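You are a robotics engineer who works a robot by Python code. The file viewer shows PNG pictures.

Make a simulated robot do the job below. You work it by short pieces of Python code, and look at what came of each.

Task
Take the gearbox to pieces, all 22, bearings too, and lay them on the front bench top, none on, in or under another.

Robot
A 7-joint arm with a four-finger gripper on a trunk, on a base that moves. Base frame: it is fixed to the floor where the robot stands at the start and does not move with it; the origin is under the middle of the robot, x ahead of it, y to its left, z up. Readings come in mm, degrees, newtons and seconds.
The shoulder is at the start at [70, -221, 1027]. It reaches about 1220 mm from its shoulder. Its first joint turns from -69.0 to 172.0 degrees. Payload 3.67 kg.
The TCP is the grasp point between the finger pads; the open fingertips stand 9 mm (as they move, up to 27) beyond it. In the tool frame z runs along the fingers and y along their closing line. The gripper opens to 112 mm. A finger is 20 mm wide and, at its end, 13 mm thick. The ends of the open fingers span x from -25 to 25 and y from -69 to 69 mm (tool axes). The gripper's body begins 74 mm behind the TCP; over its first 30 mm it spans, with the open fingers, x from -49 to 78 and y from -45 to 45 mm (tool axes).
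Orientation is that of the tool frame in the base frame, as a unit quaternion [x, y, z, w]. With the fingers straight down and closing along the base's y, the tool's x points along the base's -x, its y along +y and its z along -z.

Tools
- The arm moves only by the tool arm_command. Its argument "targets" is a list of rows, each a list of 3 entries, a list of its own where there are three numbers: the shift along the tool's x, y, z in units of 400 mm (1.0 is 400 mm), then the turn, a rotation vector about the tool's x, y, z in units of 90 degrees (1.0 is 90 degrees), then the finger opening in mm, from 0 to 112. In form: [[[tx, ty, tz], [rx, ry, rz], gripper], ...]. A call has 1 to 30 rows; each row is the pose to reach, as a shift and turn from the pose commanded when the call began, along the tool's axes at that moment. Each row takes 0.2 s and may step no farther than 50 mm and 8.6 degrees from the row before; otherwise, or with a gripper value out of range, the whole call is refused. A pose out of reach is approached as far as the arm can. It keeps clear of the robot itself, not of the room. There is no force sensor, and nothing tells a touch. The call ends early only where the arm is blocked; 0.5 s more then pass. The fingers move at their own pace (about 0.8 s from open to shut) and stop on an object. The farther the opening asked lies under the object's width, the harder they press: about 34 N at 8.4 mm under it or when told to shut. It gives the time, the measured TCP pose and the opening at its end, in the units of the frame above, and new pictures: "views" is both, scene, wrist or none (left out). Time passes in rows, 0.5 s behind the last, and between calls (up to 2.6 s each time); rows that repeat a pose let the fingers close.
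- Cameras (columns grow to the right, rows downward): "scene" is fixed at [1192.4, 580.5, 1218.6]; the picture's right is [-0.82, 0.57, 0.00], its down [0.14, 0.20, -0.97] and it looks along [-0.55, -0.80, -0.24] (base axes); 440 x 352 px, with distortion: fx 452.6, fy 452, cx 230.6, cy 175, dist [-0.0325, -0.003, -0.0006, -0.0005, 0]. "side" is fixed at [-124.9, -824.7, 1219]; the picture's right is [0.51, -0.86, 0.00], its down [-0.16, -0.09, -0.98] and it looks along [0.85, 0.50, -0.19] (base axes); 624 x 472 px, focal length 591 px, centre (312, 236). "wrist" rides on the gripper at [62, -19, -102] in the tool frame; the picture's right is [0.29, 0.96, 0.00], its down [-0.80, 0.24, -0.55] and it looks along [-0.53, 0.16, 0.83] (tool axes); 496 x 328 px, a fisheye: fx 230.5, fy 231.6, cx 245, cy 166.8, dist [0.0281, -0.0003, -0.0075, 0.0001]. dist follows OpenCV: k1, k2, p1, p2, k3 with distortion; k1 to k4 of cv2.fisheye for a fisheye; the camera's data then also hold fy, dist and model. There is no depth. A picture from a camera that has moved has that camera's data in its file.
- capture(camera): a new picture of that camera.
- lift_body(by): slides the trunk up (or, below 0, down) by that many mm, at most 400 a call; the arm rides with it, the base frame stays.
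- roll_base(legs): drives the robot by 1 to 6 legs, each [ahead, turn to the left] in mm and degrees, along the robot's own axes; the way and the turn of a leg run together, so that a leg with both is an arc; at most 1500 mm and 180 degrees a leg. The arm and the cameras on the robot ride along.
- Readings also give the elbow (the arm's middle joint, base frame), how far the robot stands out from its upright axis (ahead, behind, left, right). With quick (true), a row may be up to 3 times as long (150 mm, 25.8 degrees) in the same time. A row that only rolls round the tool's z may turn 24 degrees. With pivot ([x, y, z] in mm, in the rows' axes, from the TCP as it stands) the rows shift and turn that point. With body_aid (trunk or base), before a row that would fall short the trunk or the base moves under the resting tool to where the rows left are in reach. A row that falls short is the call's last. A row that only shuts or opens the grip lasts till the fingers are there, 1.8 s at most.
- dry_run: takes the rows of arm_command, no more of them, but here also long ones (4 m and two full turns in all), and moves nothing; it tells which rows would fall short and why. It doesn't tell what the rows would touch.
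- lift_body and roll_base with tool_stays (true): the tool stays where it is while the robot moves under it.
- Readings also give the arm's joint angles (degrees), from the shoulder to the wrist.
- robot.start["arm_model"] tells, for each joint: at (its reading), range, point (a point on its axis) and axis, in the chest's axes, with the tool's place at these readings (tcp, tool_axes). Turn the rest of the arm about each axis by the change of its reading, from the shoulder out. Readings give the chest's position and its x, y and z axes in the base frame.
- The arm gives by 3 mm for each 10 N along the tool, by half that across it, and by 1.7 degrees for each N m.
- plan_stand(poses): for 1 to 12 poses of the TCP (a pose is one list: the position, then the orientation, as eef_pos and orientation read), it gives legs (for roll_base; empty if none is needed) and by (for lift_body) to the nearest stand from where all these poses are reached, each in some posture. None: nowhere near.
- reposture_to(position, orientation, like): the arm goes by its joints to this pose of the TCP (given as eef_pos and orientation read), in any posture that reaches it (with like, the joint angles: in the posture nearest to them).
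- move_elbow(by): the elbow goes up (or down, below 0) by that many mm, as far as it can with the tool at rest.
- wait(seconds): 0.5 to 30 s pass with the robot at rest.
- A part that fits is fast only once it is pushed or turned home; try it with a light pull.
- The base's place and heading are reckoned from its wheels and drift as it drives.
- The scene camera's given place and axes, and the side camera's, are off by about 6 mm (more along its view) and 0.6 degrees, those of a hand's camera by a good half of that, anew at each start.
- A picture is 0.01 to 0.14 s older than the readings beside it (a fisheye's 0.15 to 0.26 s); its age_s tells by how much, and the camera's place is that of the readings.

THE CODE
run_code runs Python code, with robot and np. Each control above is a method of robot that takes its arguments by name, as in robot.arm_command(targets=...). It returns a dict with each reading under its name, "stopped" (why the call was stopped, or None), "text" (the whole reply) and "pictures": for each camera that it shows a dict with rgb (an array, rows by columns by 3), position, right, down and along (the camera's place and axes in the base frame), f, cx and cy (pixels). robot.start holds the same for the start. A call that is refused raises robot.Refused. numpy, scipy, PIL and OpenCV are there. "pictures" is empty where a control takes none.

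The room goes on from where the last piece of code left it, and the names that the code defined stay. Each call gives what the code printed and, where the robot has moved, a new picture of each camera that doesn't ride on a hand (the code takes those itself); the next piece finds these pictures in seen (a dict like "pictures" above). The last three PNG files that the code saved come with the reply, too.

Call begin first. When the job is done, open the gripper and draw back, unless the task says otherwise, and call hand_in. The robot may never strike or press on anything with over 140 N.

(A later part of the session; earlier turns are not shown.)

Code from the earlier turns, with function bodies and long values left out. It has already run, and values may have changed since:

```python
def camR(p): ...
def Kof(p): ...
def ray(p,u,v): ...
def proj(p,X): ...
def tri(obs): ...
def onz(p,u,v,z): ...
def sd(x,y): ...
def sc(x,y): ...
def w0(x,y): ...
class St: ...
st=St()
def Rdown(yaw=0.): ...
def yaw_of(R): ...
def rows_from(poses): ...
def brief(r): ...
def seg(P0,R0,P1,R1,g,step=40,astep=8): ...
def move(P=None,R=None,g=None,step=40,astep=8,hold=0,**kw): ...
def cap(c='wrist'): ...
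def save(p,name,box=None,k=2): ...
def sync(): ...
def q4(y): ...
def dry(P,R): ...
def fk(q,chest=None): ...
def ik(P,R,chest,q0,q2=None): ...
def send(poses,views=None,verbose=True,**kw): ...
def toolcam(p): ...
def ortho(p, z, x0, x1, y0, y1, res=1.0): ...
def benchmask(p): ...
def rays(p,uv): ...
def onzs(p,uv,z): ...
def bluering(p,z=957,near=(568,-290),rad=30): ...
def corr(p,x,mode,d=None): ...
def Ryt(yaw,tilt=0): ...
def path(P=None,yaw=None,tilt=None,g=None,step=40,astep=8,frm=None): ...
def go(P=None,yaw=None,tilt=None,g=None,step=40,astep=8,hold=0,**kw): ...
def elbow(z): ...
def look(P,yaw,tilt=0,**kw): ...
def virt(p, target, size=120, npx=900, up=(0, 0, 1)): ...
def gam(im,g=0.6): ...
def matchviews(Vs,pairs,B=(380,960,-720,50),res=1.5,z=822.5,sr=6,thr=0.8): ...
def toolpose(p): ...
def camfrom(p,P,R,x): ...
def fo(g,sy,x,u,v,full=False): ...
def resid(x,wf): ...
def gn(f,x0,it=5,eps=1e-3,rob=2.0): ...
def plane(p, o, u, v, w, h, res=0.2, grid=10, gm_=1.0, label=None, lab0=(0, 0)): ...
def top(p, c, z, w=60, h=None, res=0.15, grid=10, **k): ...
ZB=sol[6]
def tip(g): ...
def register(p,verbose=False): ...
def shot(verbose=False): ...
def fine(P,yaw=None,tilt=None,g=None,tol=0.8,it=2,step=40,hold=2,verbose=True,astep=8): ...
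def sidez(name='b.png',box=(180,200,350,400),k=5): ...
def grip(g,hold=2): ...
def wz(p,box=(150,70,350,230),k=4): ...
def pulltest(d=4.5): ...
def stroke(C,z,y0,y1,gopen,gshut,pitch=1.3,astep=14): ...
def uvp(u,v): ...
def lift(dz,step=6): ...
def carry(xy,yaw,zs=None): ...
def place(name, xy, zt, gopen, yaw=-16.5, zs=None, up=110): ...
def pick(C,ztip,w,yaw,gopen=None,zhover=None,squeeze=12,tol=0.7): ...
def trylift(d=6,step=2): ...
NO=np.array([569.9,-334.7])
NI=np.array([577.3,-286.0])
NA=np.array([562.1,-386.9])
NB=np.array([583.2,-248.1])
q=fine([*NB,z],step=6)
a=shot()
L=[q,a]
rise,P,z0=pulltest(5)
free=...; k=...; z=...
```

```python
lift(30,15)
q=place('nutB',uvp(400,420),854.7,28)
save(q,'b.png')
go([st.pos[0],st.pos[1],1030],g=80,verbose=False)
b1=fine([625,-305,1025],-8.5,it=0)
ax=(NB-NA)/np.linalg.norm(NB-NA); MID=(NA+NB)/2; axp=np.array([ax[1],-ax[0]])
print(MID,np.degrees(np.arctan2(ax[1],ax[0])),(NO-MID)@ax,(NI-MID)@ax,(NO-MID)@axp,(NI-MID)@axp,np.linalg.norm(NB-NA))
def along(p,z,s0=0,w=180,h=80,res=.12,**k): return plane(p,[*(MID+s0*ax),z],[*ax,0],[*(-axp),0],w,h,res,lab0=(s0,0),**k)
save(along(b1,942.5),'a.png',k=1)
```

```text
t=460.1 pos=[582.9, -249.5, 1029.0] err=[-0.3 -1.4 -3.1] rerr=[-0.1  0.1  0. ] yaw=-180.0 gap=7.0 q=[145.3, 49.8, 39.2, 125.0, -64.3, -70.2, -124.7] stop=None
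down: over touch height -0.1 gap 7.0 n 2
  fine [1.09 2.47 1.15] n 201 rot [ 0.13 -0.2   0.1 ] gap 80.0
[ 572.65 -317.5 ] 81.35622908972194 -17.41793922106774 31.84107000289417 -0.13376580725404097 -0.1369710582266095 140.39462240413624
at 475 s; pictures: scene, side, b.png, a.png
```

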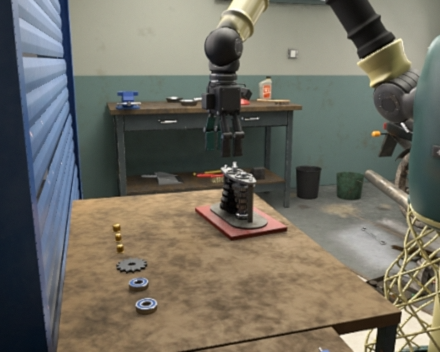

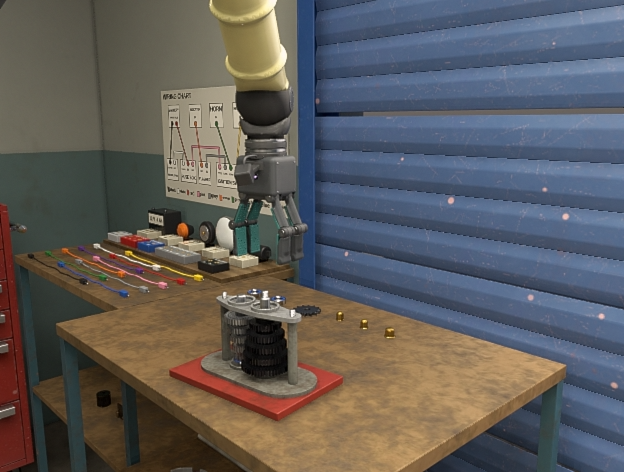

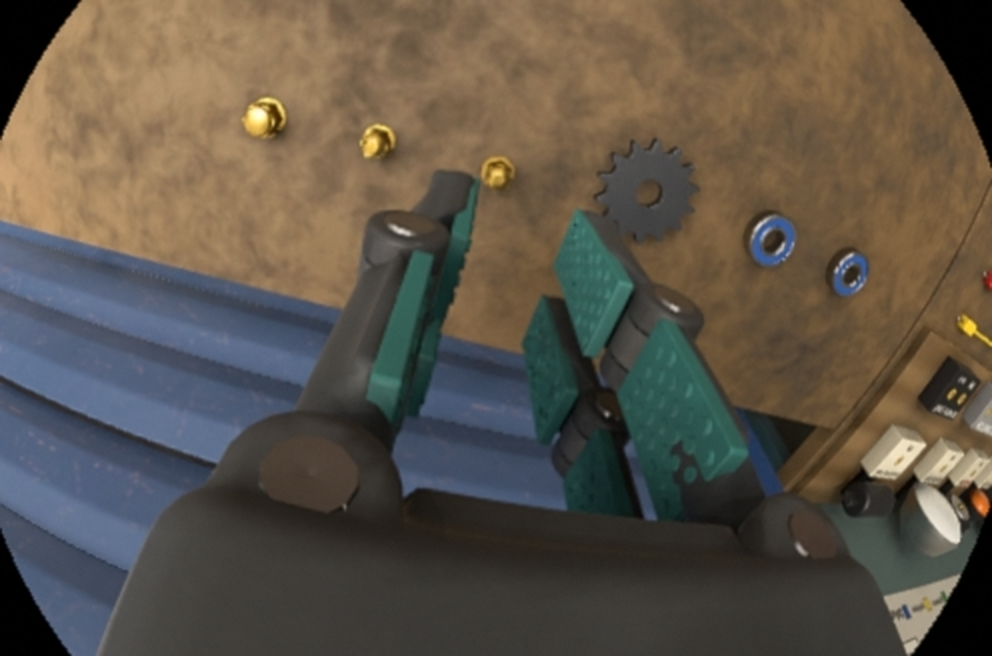

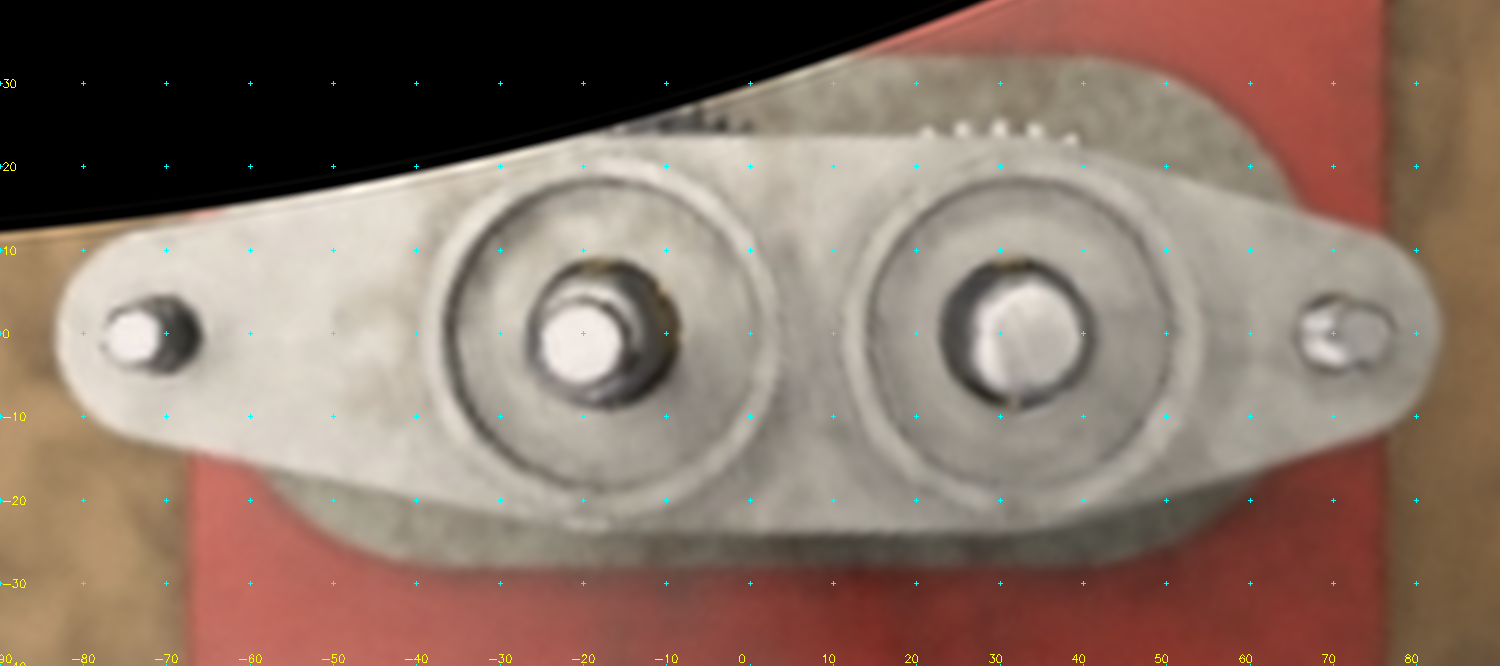

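```python
YA=81.36
Cp=MID+4*ax
go([*Cp,1025],YA,g=62,verbose=False)
pick(Cp,935.3,47.5,YA,gopen=62,zhover=1005)
q=trylift(6); q=trylift(10,2)
save(np.hstack([wz(z_,(110,20,390,260),2.4) for z_ in (st.a,q)]),'a.png',k=1); sidez(box=(200,260,330,380),k=8)
```

```text
at [ 573.89 -313.49  961.08] err [0.64 0.05 0.4 ] n 8
closed gap 47.3 [ 573.86 -313.12  960.09]
lift 6 rise 6.0 [ 573.88 -313.14  966.12] gap 47.3
lift 10 rise 11.1 [ 573.91 -312.76  977.25] gap 47.3
at 488 s; pictures: scene, side, a.png, b.png
```

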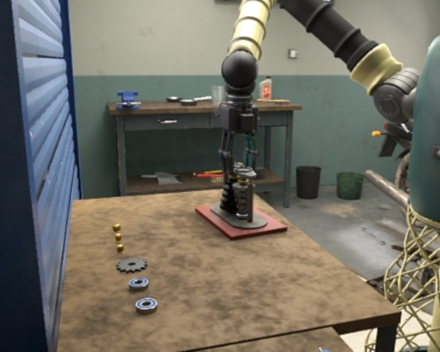

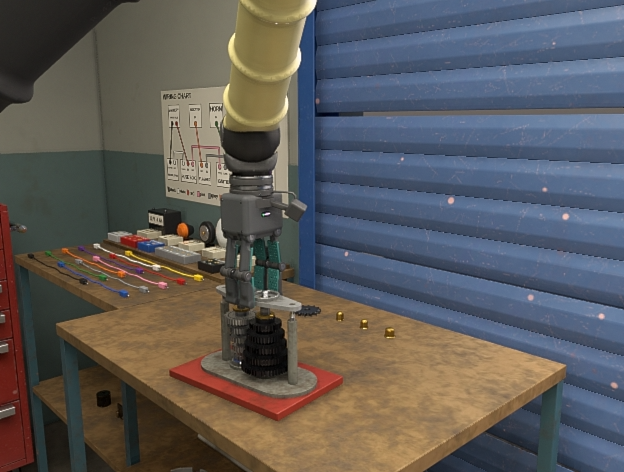

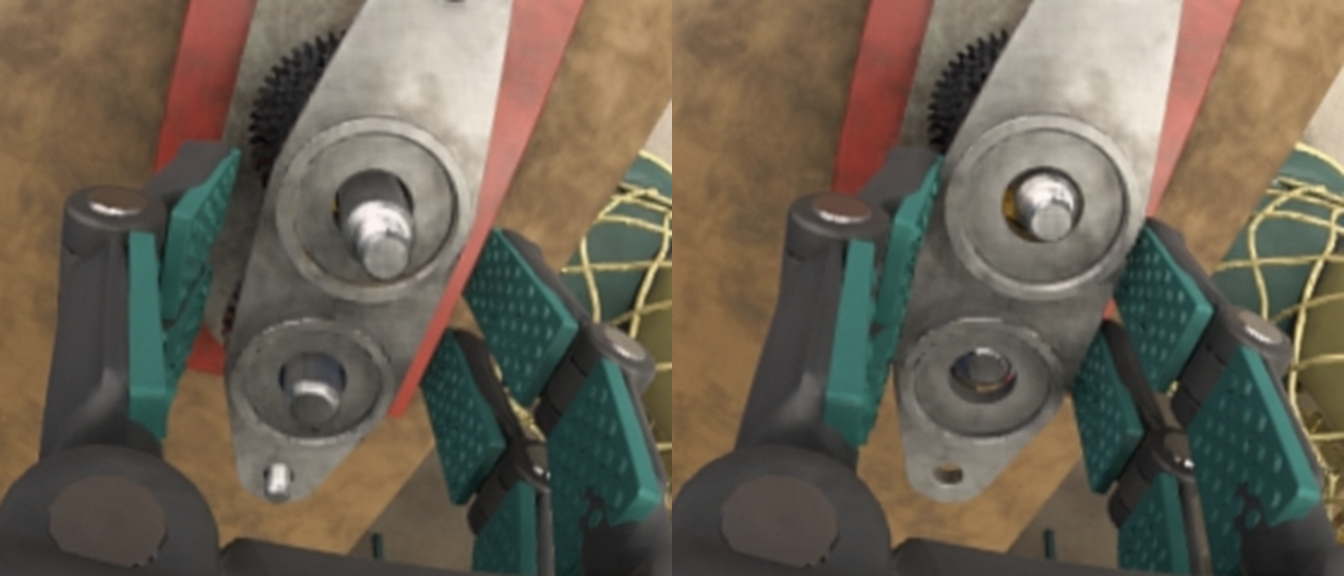

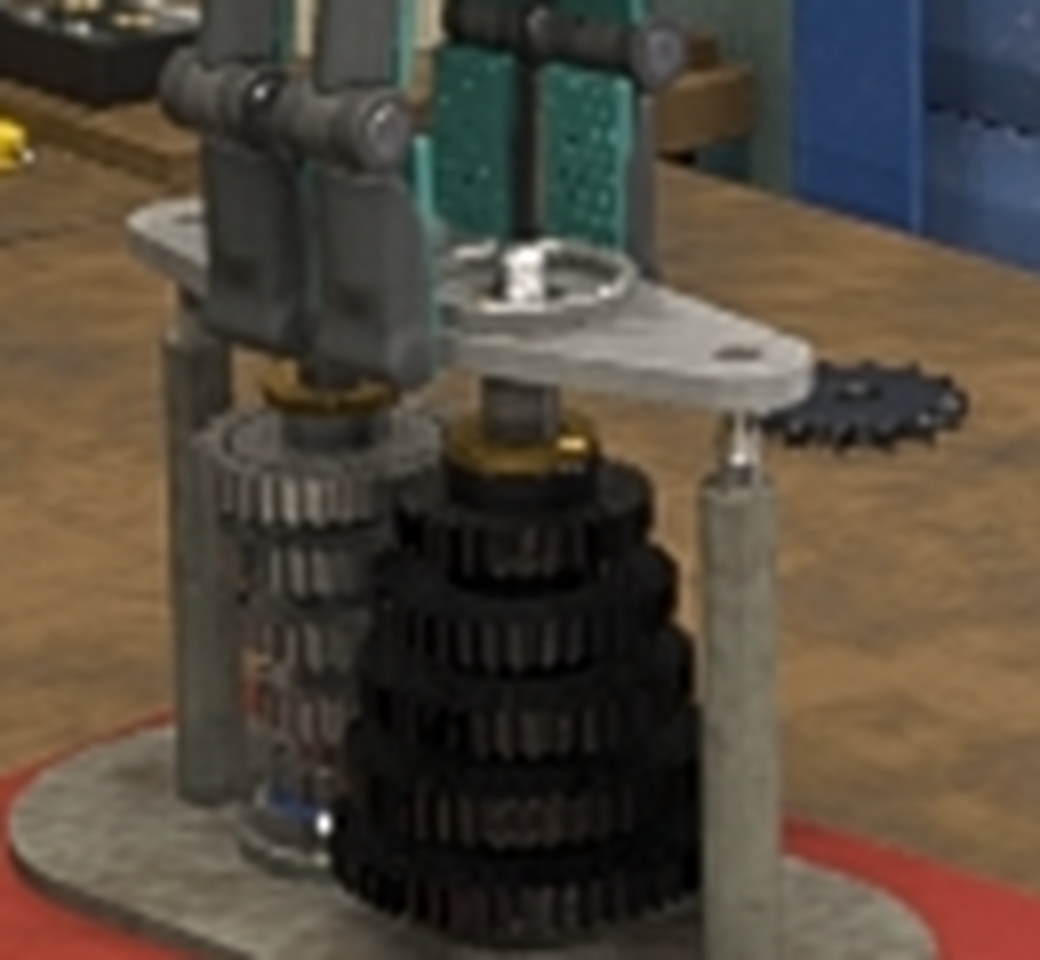

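```python
trylift(22,4); lift(30,15)
q=place('plate',uvp(135,410),845.5,64,yaw=73.5)
save(q,'b.png')
go([st.pos[0],st.pos[1],1030],g=90,verbose=False)
b1=fine([620,-305,1015],-8.5,it=0)
b2=fine([585,-305,1015],-8.5,it=0)
save(np.vstack([along(b1,933,res=.14),along(b2,933,res=.14)]),'a.png',k=1)
```

```text
lift 22 rise 20.6 [ 574.04 -312.8   997.87] gap 47.3
t=490.8 pos=[573.6, -311.6, 1027.6] err=[ 0.3  1.9 -1.1] rerr=[-0.2 -0.1 -0. ] yaw=81.3 gap=47.3 q=[159.5, 43.8, 17.7, 125.3, -56.9, -59.9, -39.1] stop=None
down: over touch height 0.9 gap 47.3 n 7
  fine [0.12 3.56 1.03] n 210 rot [-0.29  0.07  0.19] gap 89.4
  fine [ 2.75  2.22 -1.02] n 178 rot [-0.31  0.02  0.21] gap 89.4
at 506 s; pictures: scene, side, b.png, a.png
```

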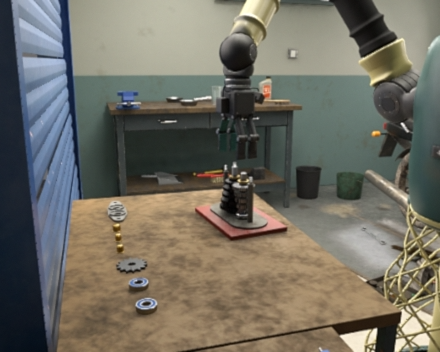

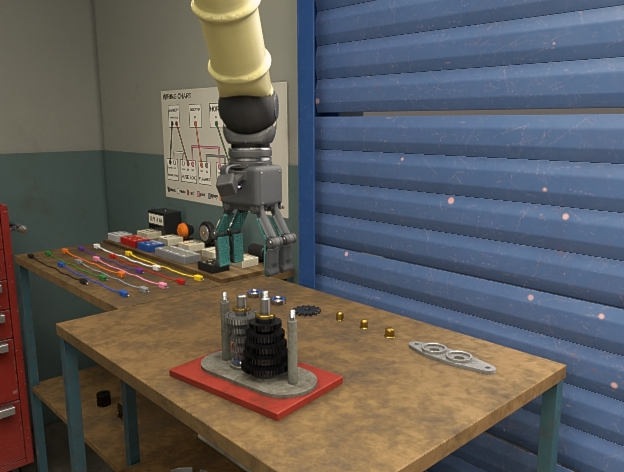

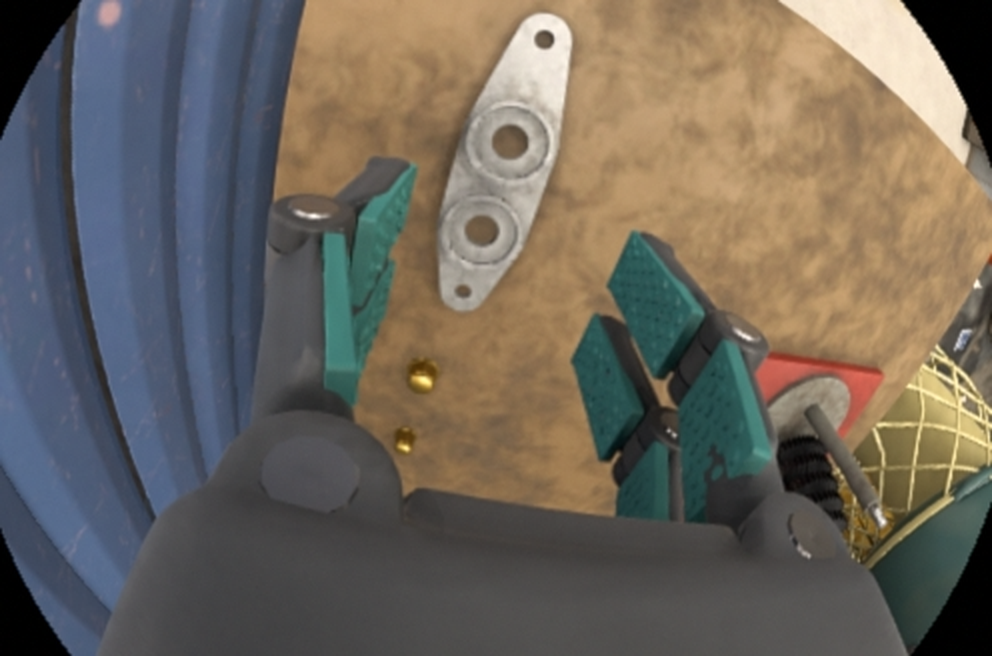

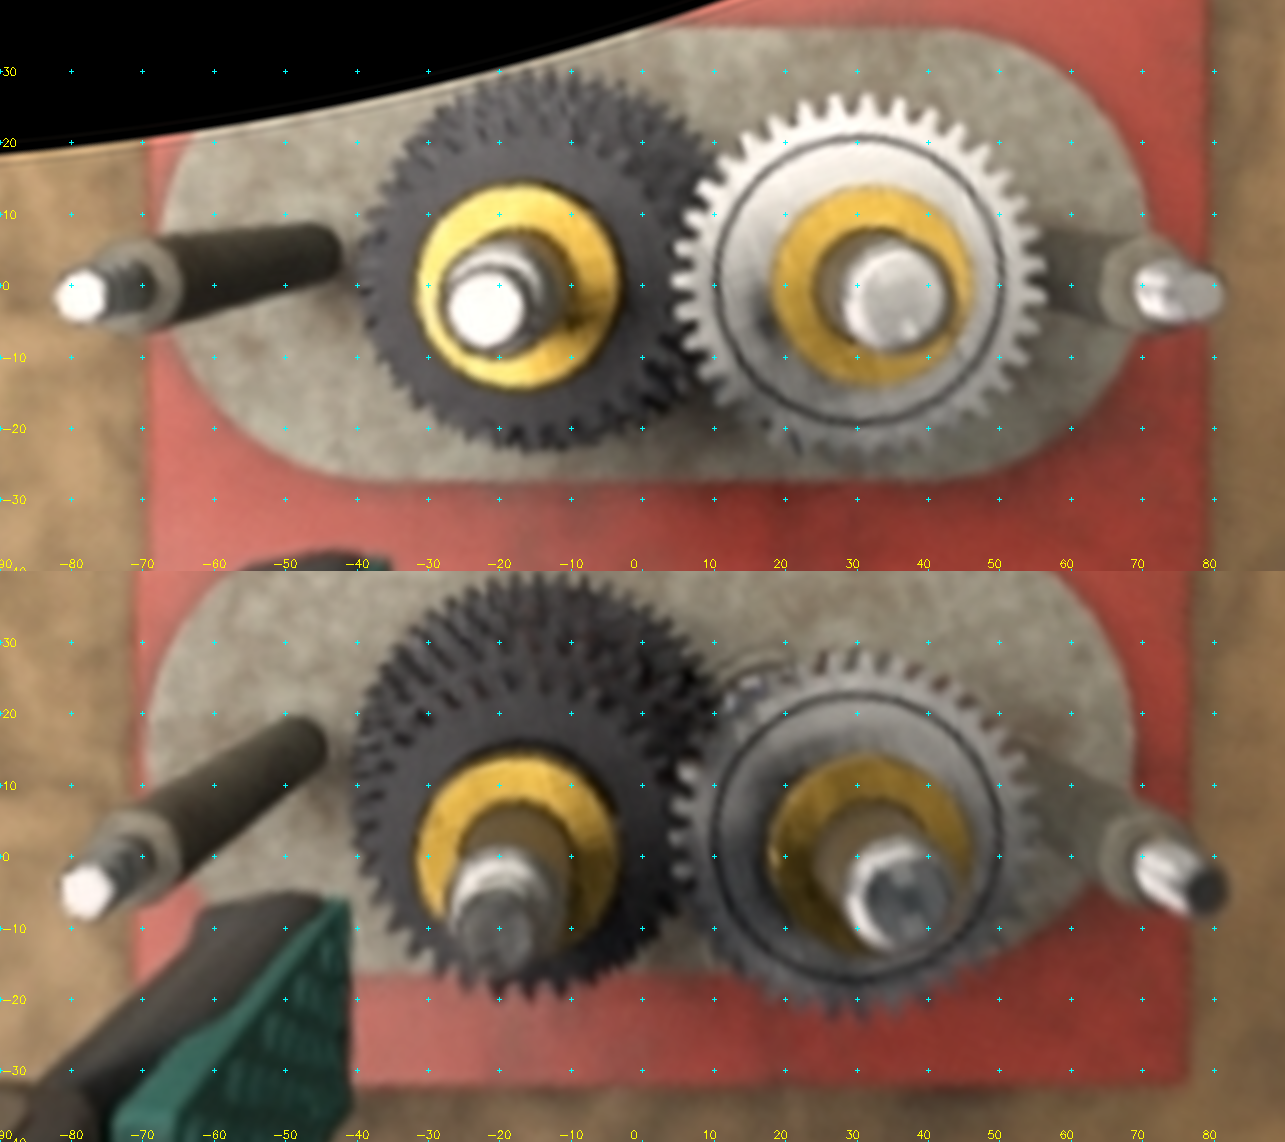

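```python
go([640,-320,1030],60,g=112,verbose=False)
go([700,-330,1020],171.4,verbose=False)
go([680,-335,960],171.4,30,verbose=False)
go([650,-328,925],171.4,52,hold=3)
e1=shot(True); print(e1['position'],e1['nm'])
def elev(p,s0=0,z0=900,w=180,h=150,res=.12,off=0,**k): return plane(p,[*(MID+s0*ax+off*axp),z0],[*ax,0],[0,0,1],w,h,res,lab0=(s0,z0),**k)
save(elev(e1,gm_=.55),'a.png',k=1); save(e1,'b.png')
```

```text
t=515.3 pos=[651.7, -329.0, 926.6] err=[ 1.7 -1.   1.6] rerr=[0.  0.1 0. ] yaw=171.4 gap=111.7 q=[117.9, 40.5, 37.3, 88.3, -33.6, -102.3, -145.9] stop=None
[ 769.21 -324.3   943.07] 0
at 515 s; pictures: scene, side, a.png, b.png
```

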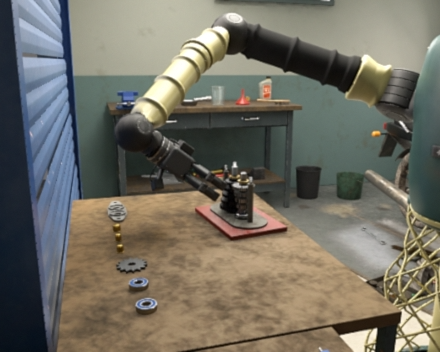

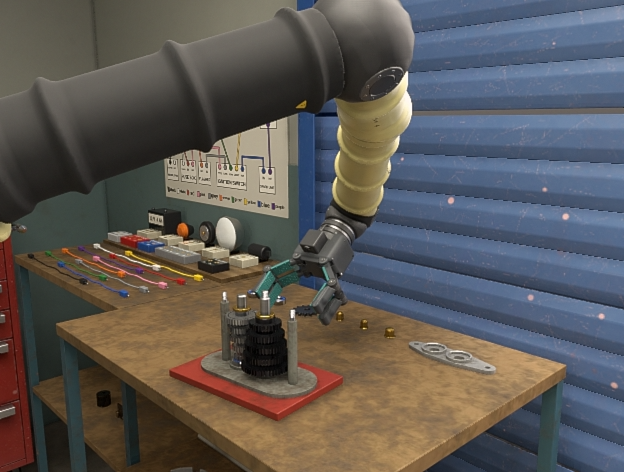

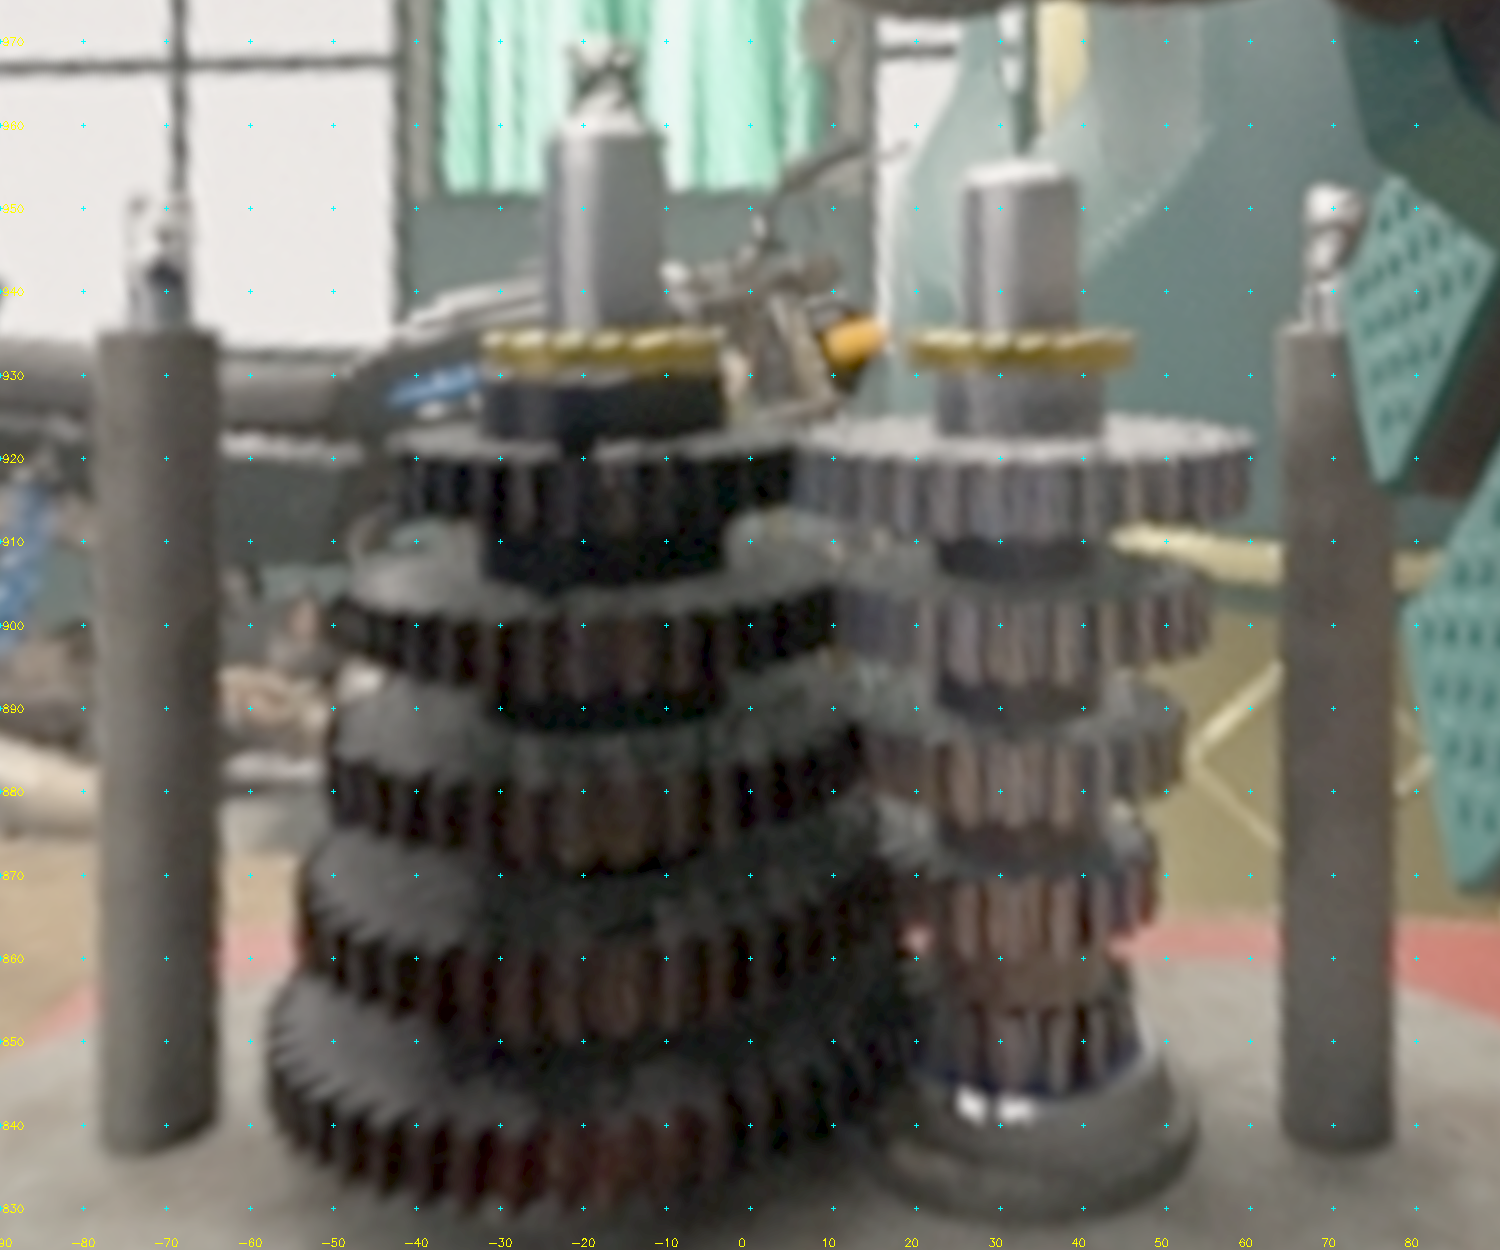

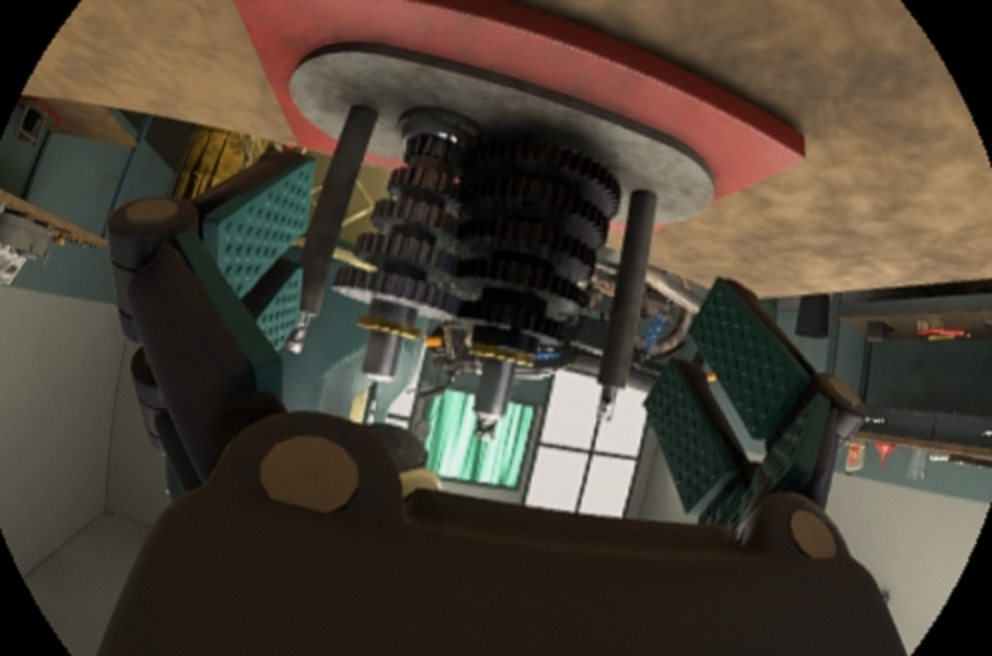

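```python
go([690,-335,975],171.4,25,verbose=False); go([700,-330,1030],171.4,0,verbose=False)
go([660,-310,1030],20,g=40,astep=12,verbose=False)
if st.last['elbow'][2]<1450: elbow(1520)
YB=YA-180
go([*NI,1020],YB,astep=12)
pick(NI,930.9,26.5,YB,gopen=40,zhover=995,tol=0.5)
q=trylift(8,2)
save(np.hstack([wz(z_,(130,50,370,230),3) for z_ in (st.a,q)]),'a.png',k=1); sidez(box=(200,260,330,380),k=8)
```

```text
Traceback (most recent call last):
  File "code47", line 3, in <module>
    go([660,-310,1030],20,g=40,astep=12,verbose=False)
    ~~^^^^^^^^^^^^^^^^^^^^^^^^^^^^^^^^^^^^^^^^^^^^^^^^
  File "code12", line 11, in go
    try: r=send(ps,**kw)
           ~~~~^^^^^^^^^
  File "code6", line 13, in send
    r=robot.arm_command(**a); st.last=r
Refused: row 1 steps farther than a row can; nothing moved
at 518 s; pictures: scene, side
```

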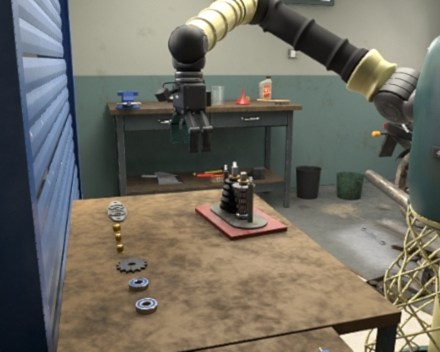

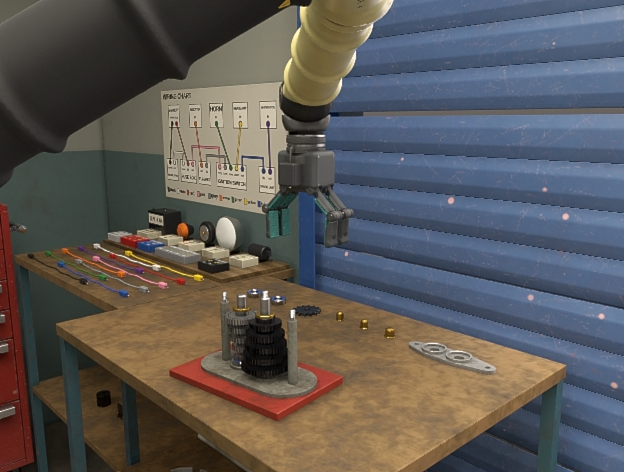

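```python
go([660,-310,1030],20,g=40,verbose=False)
if st.last['elbow'][2]<1450: elbow(1520)
YB=YA-180
go([*NI,1020],YB)
pick(NI,930.9,26.5,YB,gopen=40,zhover=995,tol=0.5)
q=trylift(8,2)
save(np.hstack([wz(z_,(130,50,370,230),3) for z_ in (st.a,q)]),'a.png',k=1); sidez(box=(200,260,330,380),k=8)
```

```text
t=525.7 pos=[577.5, -286.5, 1019.7] err=[ 0.2 -0.5 -0.3] rerr=[-0.1 -0.2 -0.1] yaw=-98.8 gap=39.9 q=[161.6, 1.0, -7.4, 125.5, 2.3, -36.0, 89.4] stop=None
at [ 576.58 -286.03  956.76] err [-0.72 -0.03 -0.63] n 53
closed gap 26.0 [ 576.82 -286.37  956.58]
lift 8 rise 8.8 [ 576.97 -286.11  965.41] gap 26.0
at 534 s; pictures: scene, side, a.png, b.png
```

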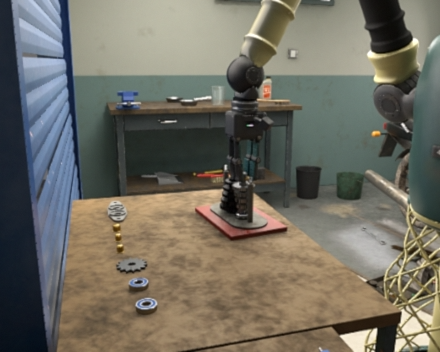

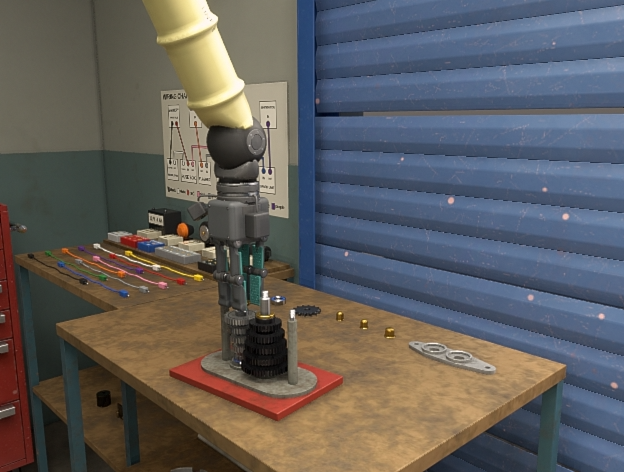

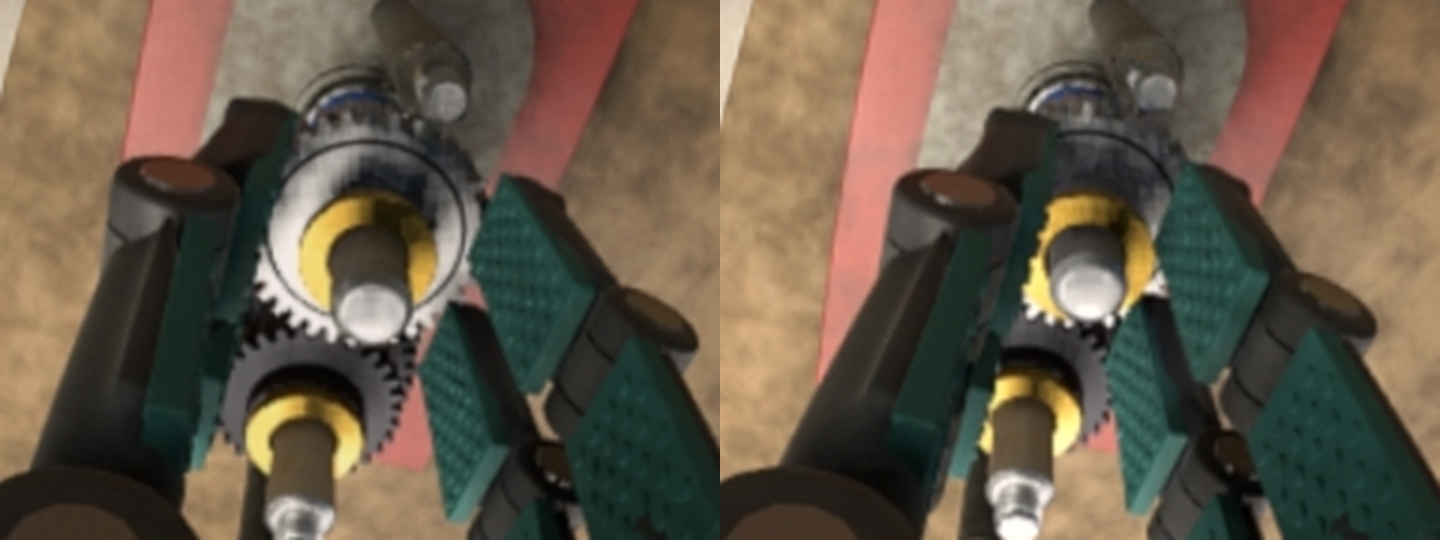

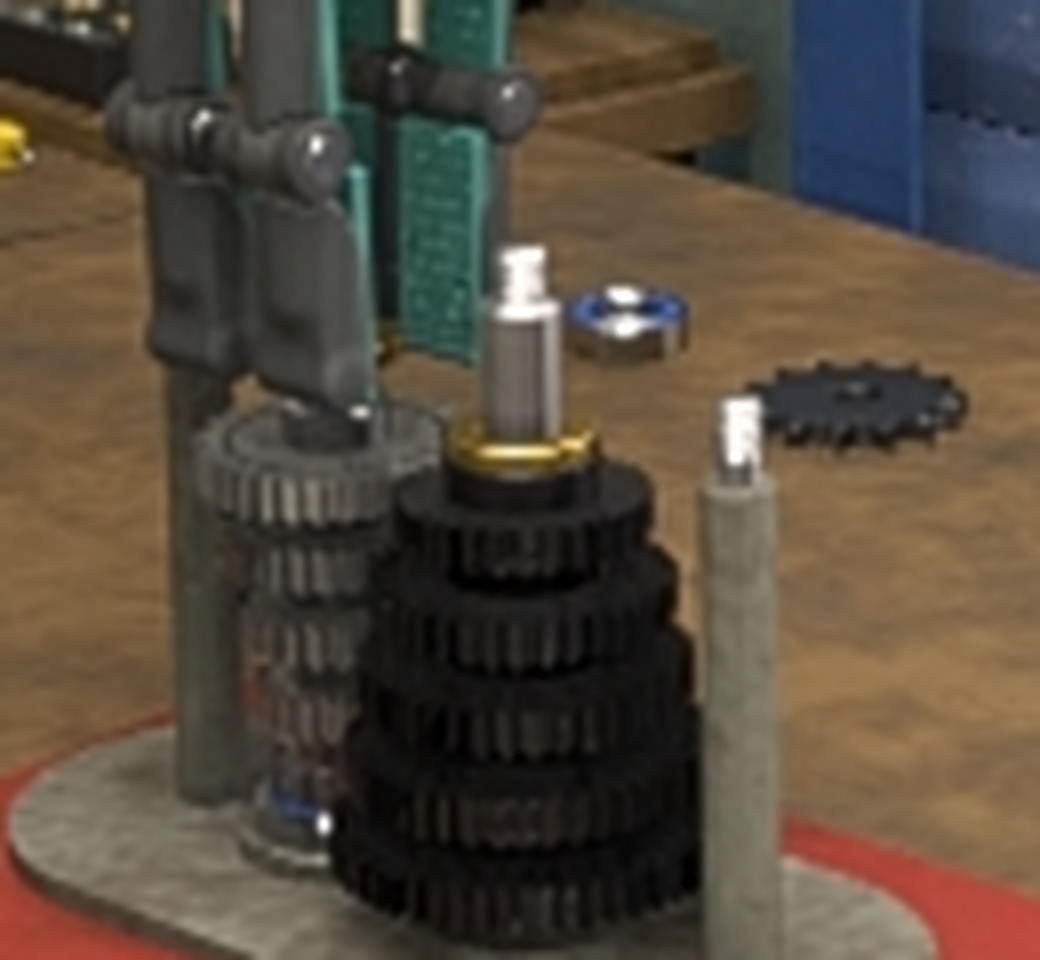

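```python
trylift(20,4); lift(40,15)
q=place('washerI',uvp(75,300),846.2,42)
save(q,'c.png',k=1.5)
go([st.pos[0],st.pos[1],1030],g=40,verbose=False)
go([*NO,1030],YB)
pick(NO,931.9,26.5,YB,gopen=40,zhover=1005,tol=0.45)
q=trylift(8,2)
save(np.hstack([wz(z_,(130,50,370,230),3) for z_ in (st.a,q)]),'a.png',k=1); sidez(box=(200,260,330,380),k=8)
```

```text
lift 20 rise 21.0 [ 578.11 -287.07  986.44] gap 26.0
t=536.7 pos=[576.3, -286.7, 1025.4] err=[-1.  -0.7  0. ] rerr=[-0.  -0.2  0. ] yaw=-98.6 gap=26.0 q=[162.2, 1.3, -7.6, 125.5, 1.7, -36.6, 89.5] stop=None
down: over touch height 0.9 gap 26.0 n 5
t=550.9 pos=[568.4, -333.0, 1031.4] err=[-1.5  1.7  1.4] rerr=[-0.2 -0.1  0.2] yaw=-98.4 gap=40.0 q=[163.3, 4.4, -11.5, 125.4, -1.7, -37.2, 87.5] stop=None
at [ 570.2  -334.36  958.76] err [0.3  0.34 0.37] n 63
closed gap 26.4 [ 570.23 -334.92  959.12]
lift 8 rise 7.5 [ 570.69 -334.68  966.61] gap 26.4
at 559 s; pictures: scene, side, c.png, a.png, b.png
```

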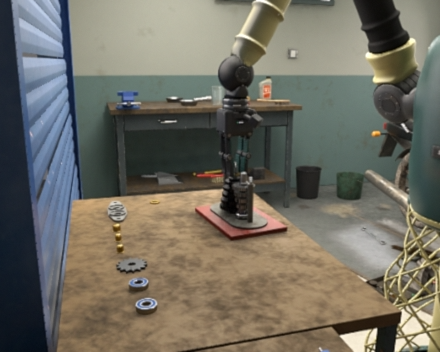

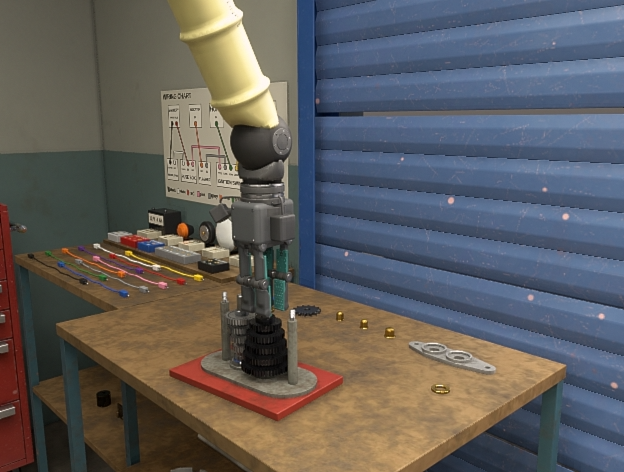

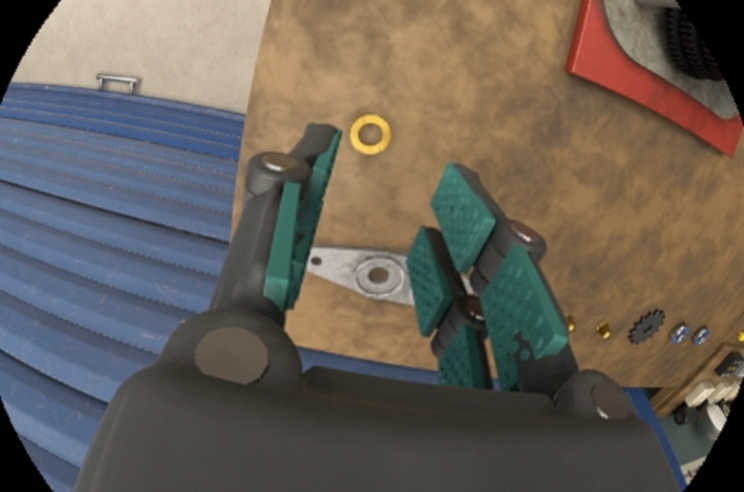

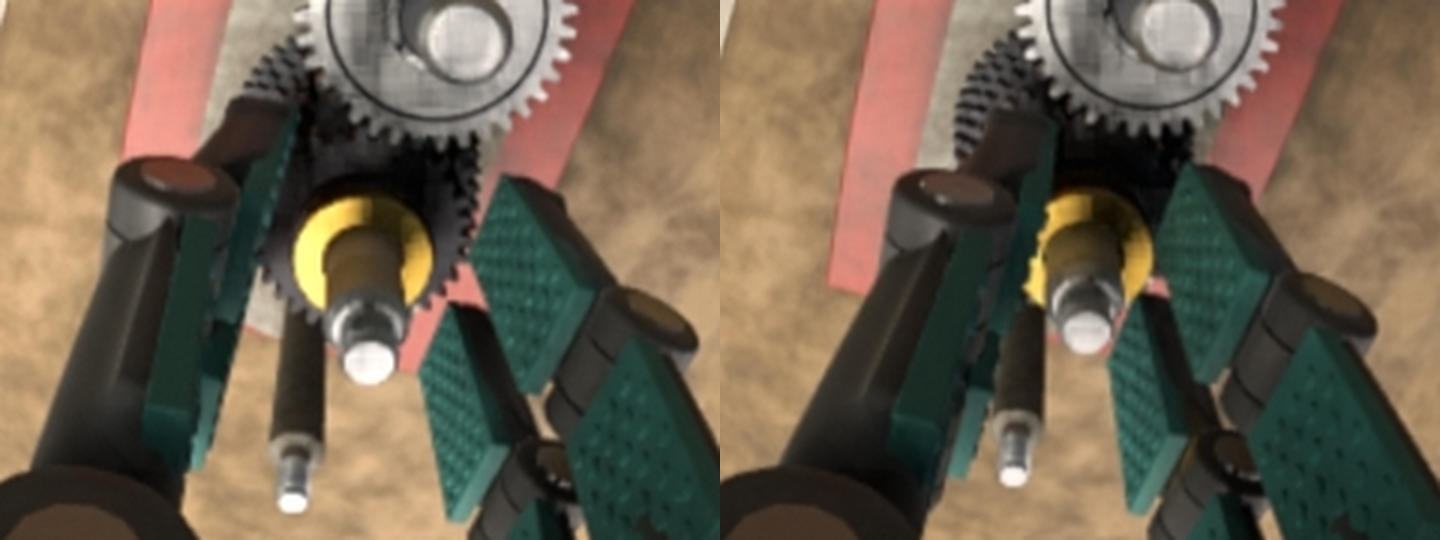

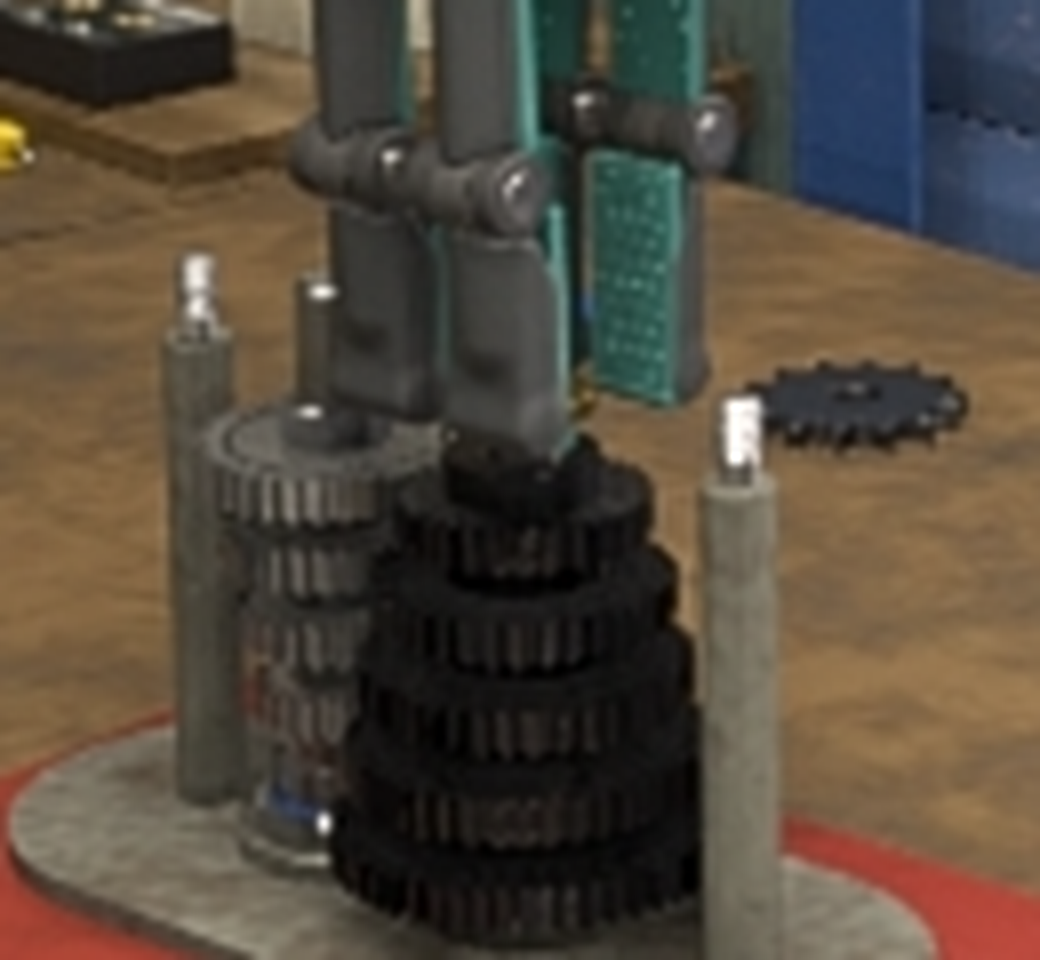

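```python
trylift(36,4); lift(25,15)
q=place('washerO',uvp(75,220),847.5,42)
save(q,'c.png',k=1.5)
go([st.pos[0],st.pos[1],1030],g=90,verbose=False)
b1=fine([630,-305,1010],-8.5,it=0)
save(along(b1,923,res=.12,gm_=.7),'a.png',k=1)
```

```text
lift 36 rise 35.4 [ 569.58 -333.47 1002.  ] gap 26.4
t=562.3 pos=[572.2, -335.8, 1027.4] err=[ 2.3 -1.1  0. ] rerr=[-0.2 -0.1  0.2] yaw=-98.4 gap=26.4 q=[162.6, 4.4, -11.6, 125.0, -1.5, -37.0, 87.2] stop=None
down: over touch height 0.7 gap 26.4 n 3
  fine [ 1.62  4.31 -0.01] n 196 rot [-0.   -0.    0.08] gap 89.7
at 576 s; pictures: scene, side, c.png, a.png
```

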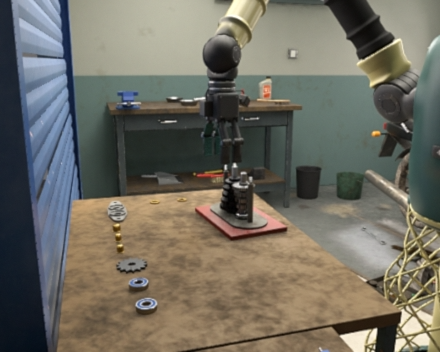

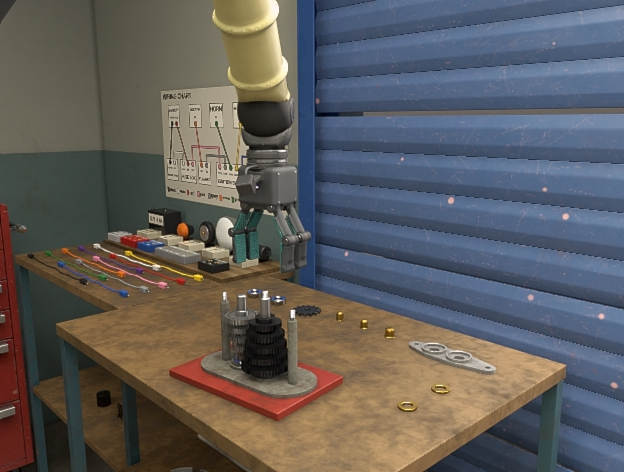

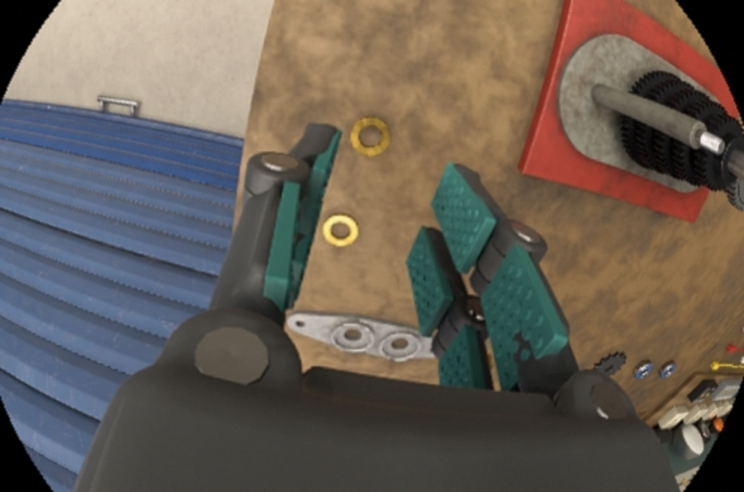

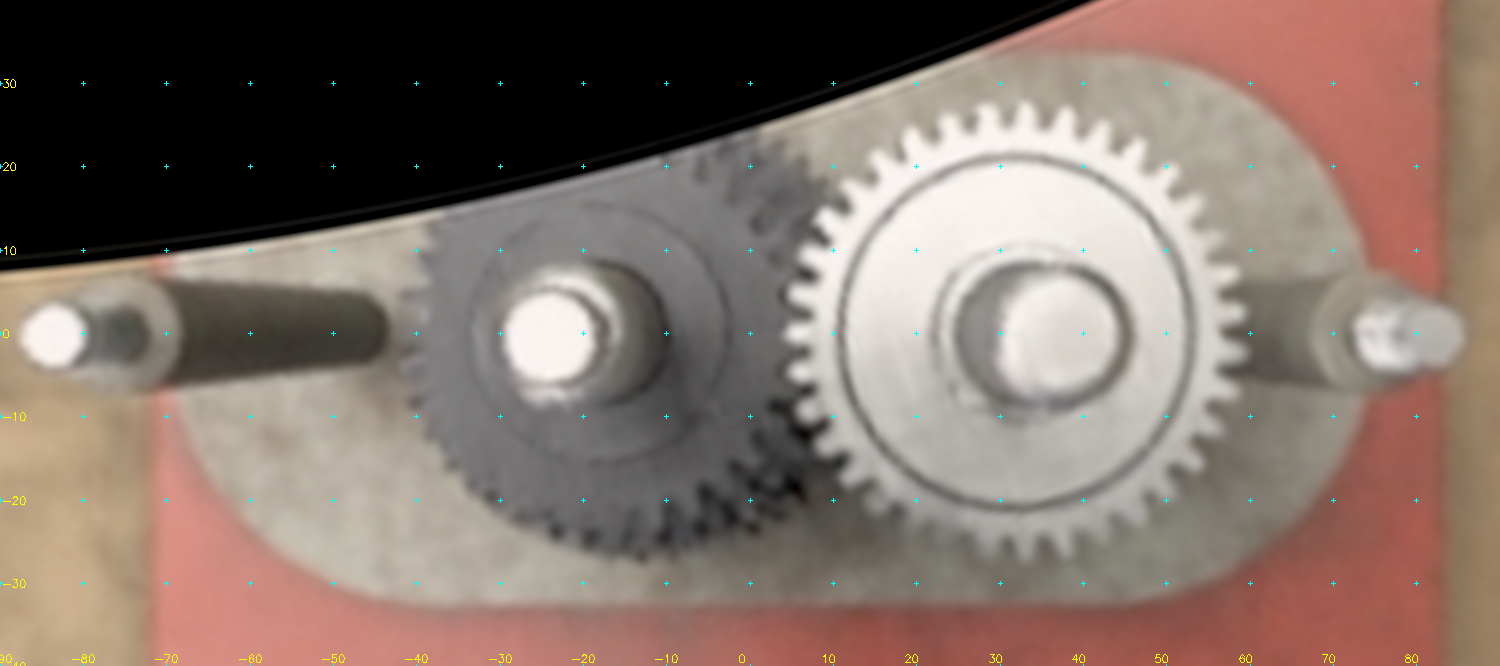

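```python
TOPS=[923,907.4,891.7,876,860.4]
def slide(C,zend,stepz=22,step=4):
    # straight up along a shaft, correcting sideways drift
    while st.pos[2]<zend-0.5:
        z=min(zend,st.pos[2]+stepz); z0=st.p['P'][2]; dz=z-st.pos[2]
        r=go([C[0],C[1],z],step=step,hold=1,verbose=False); q=shot(); e=q['P']-st.pos
        print('  z %.1f err'%z,e,'gap',r['finger_gap'],'n',q['nm'])
        if e[2]<-4: raise RuntimeError('held back')
        st.pos[:2]+=0.4*e[:2]
def gearpick(C,lev,w,gopen,yaw=None):
    yaw=YB if yaw is None else yaw
    go([st.pos[0],st.pos[1],1030],g=gopen,verbose=False); go([*C,1030],yaw,verbose=False)
    pick(C,TOPS[lev]+1.5,w,yaw,gopen=gopen,zhover=1002)
    q=trylift(7,2); st.c=q
    st.touch=ZB+(st.a['P'][2]+st.b['P'][2])/2-(TOPS[lev]-8.5)
    print('touch',st.touch,st.last['joint angles'])
gearpick(NO,0,27.5,42)
slide(NO,1015)
save(np.hstack([wz(z_,(130,50,370,230),2.2) for z_ in (st.a,st.c,st.p)]),'a.png',k=1); sidez(box=(200,230,330,380),k=6)
```

```text
at [ 570.01 -334.55  950.82] err [ 0.11  0.15 -0.16] n 47
closed gap 27.5 [ 569.89 -334.81  950.9 ]
lift 7 rise 6.6 [ 570.1  -334.8   957.51] gap 27.5
touch 855.7408452852042 [155.9, 5.8, -11.3, 126.7, -1.4, -28.5, 86.9]
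  z 980.0 err [-0.02  0.05 -1.82] gap 27.5 n 56
  z 1002.0 err [-0.07  1.51  0.07] gap 27.5 n 79
  z 1015.0 err [-0.57 -0.71 -0.48] gap 27.5 n 88
at 591 s; pictures: scene, side, a.png, b.png
```

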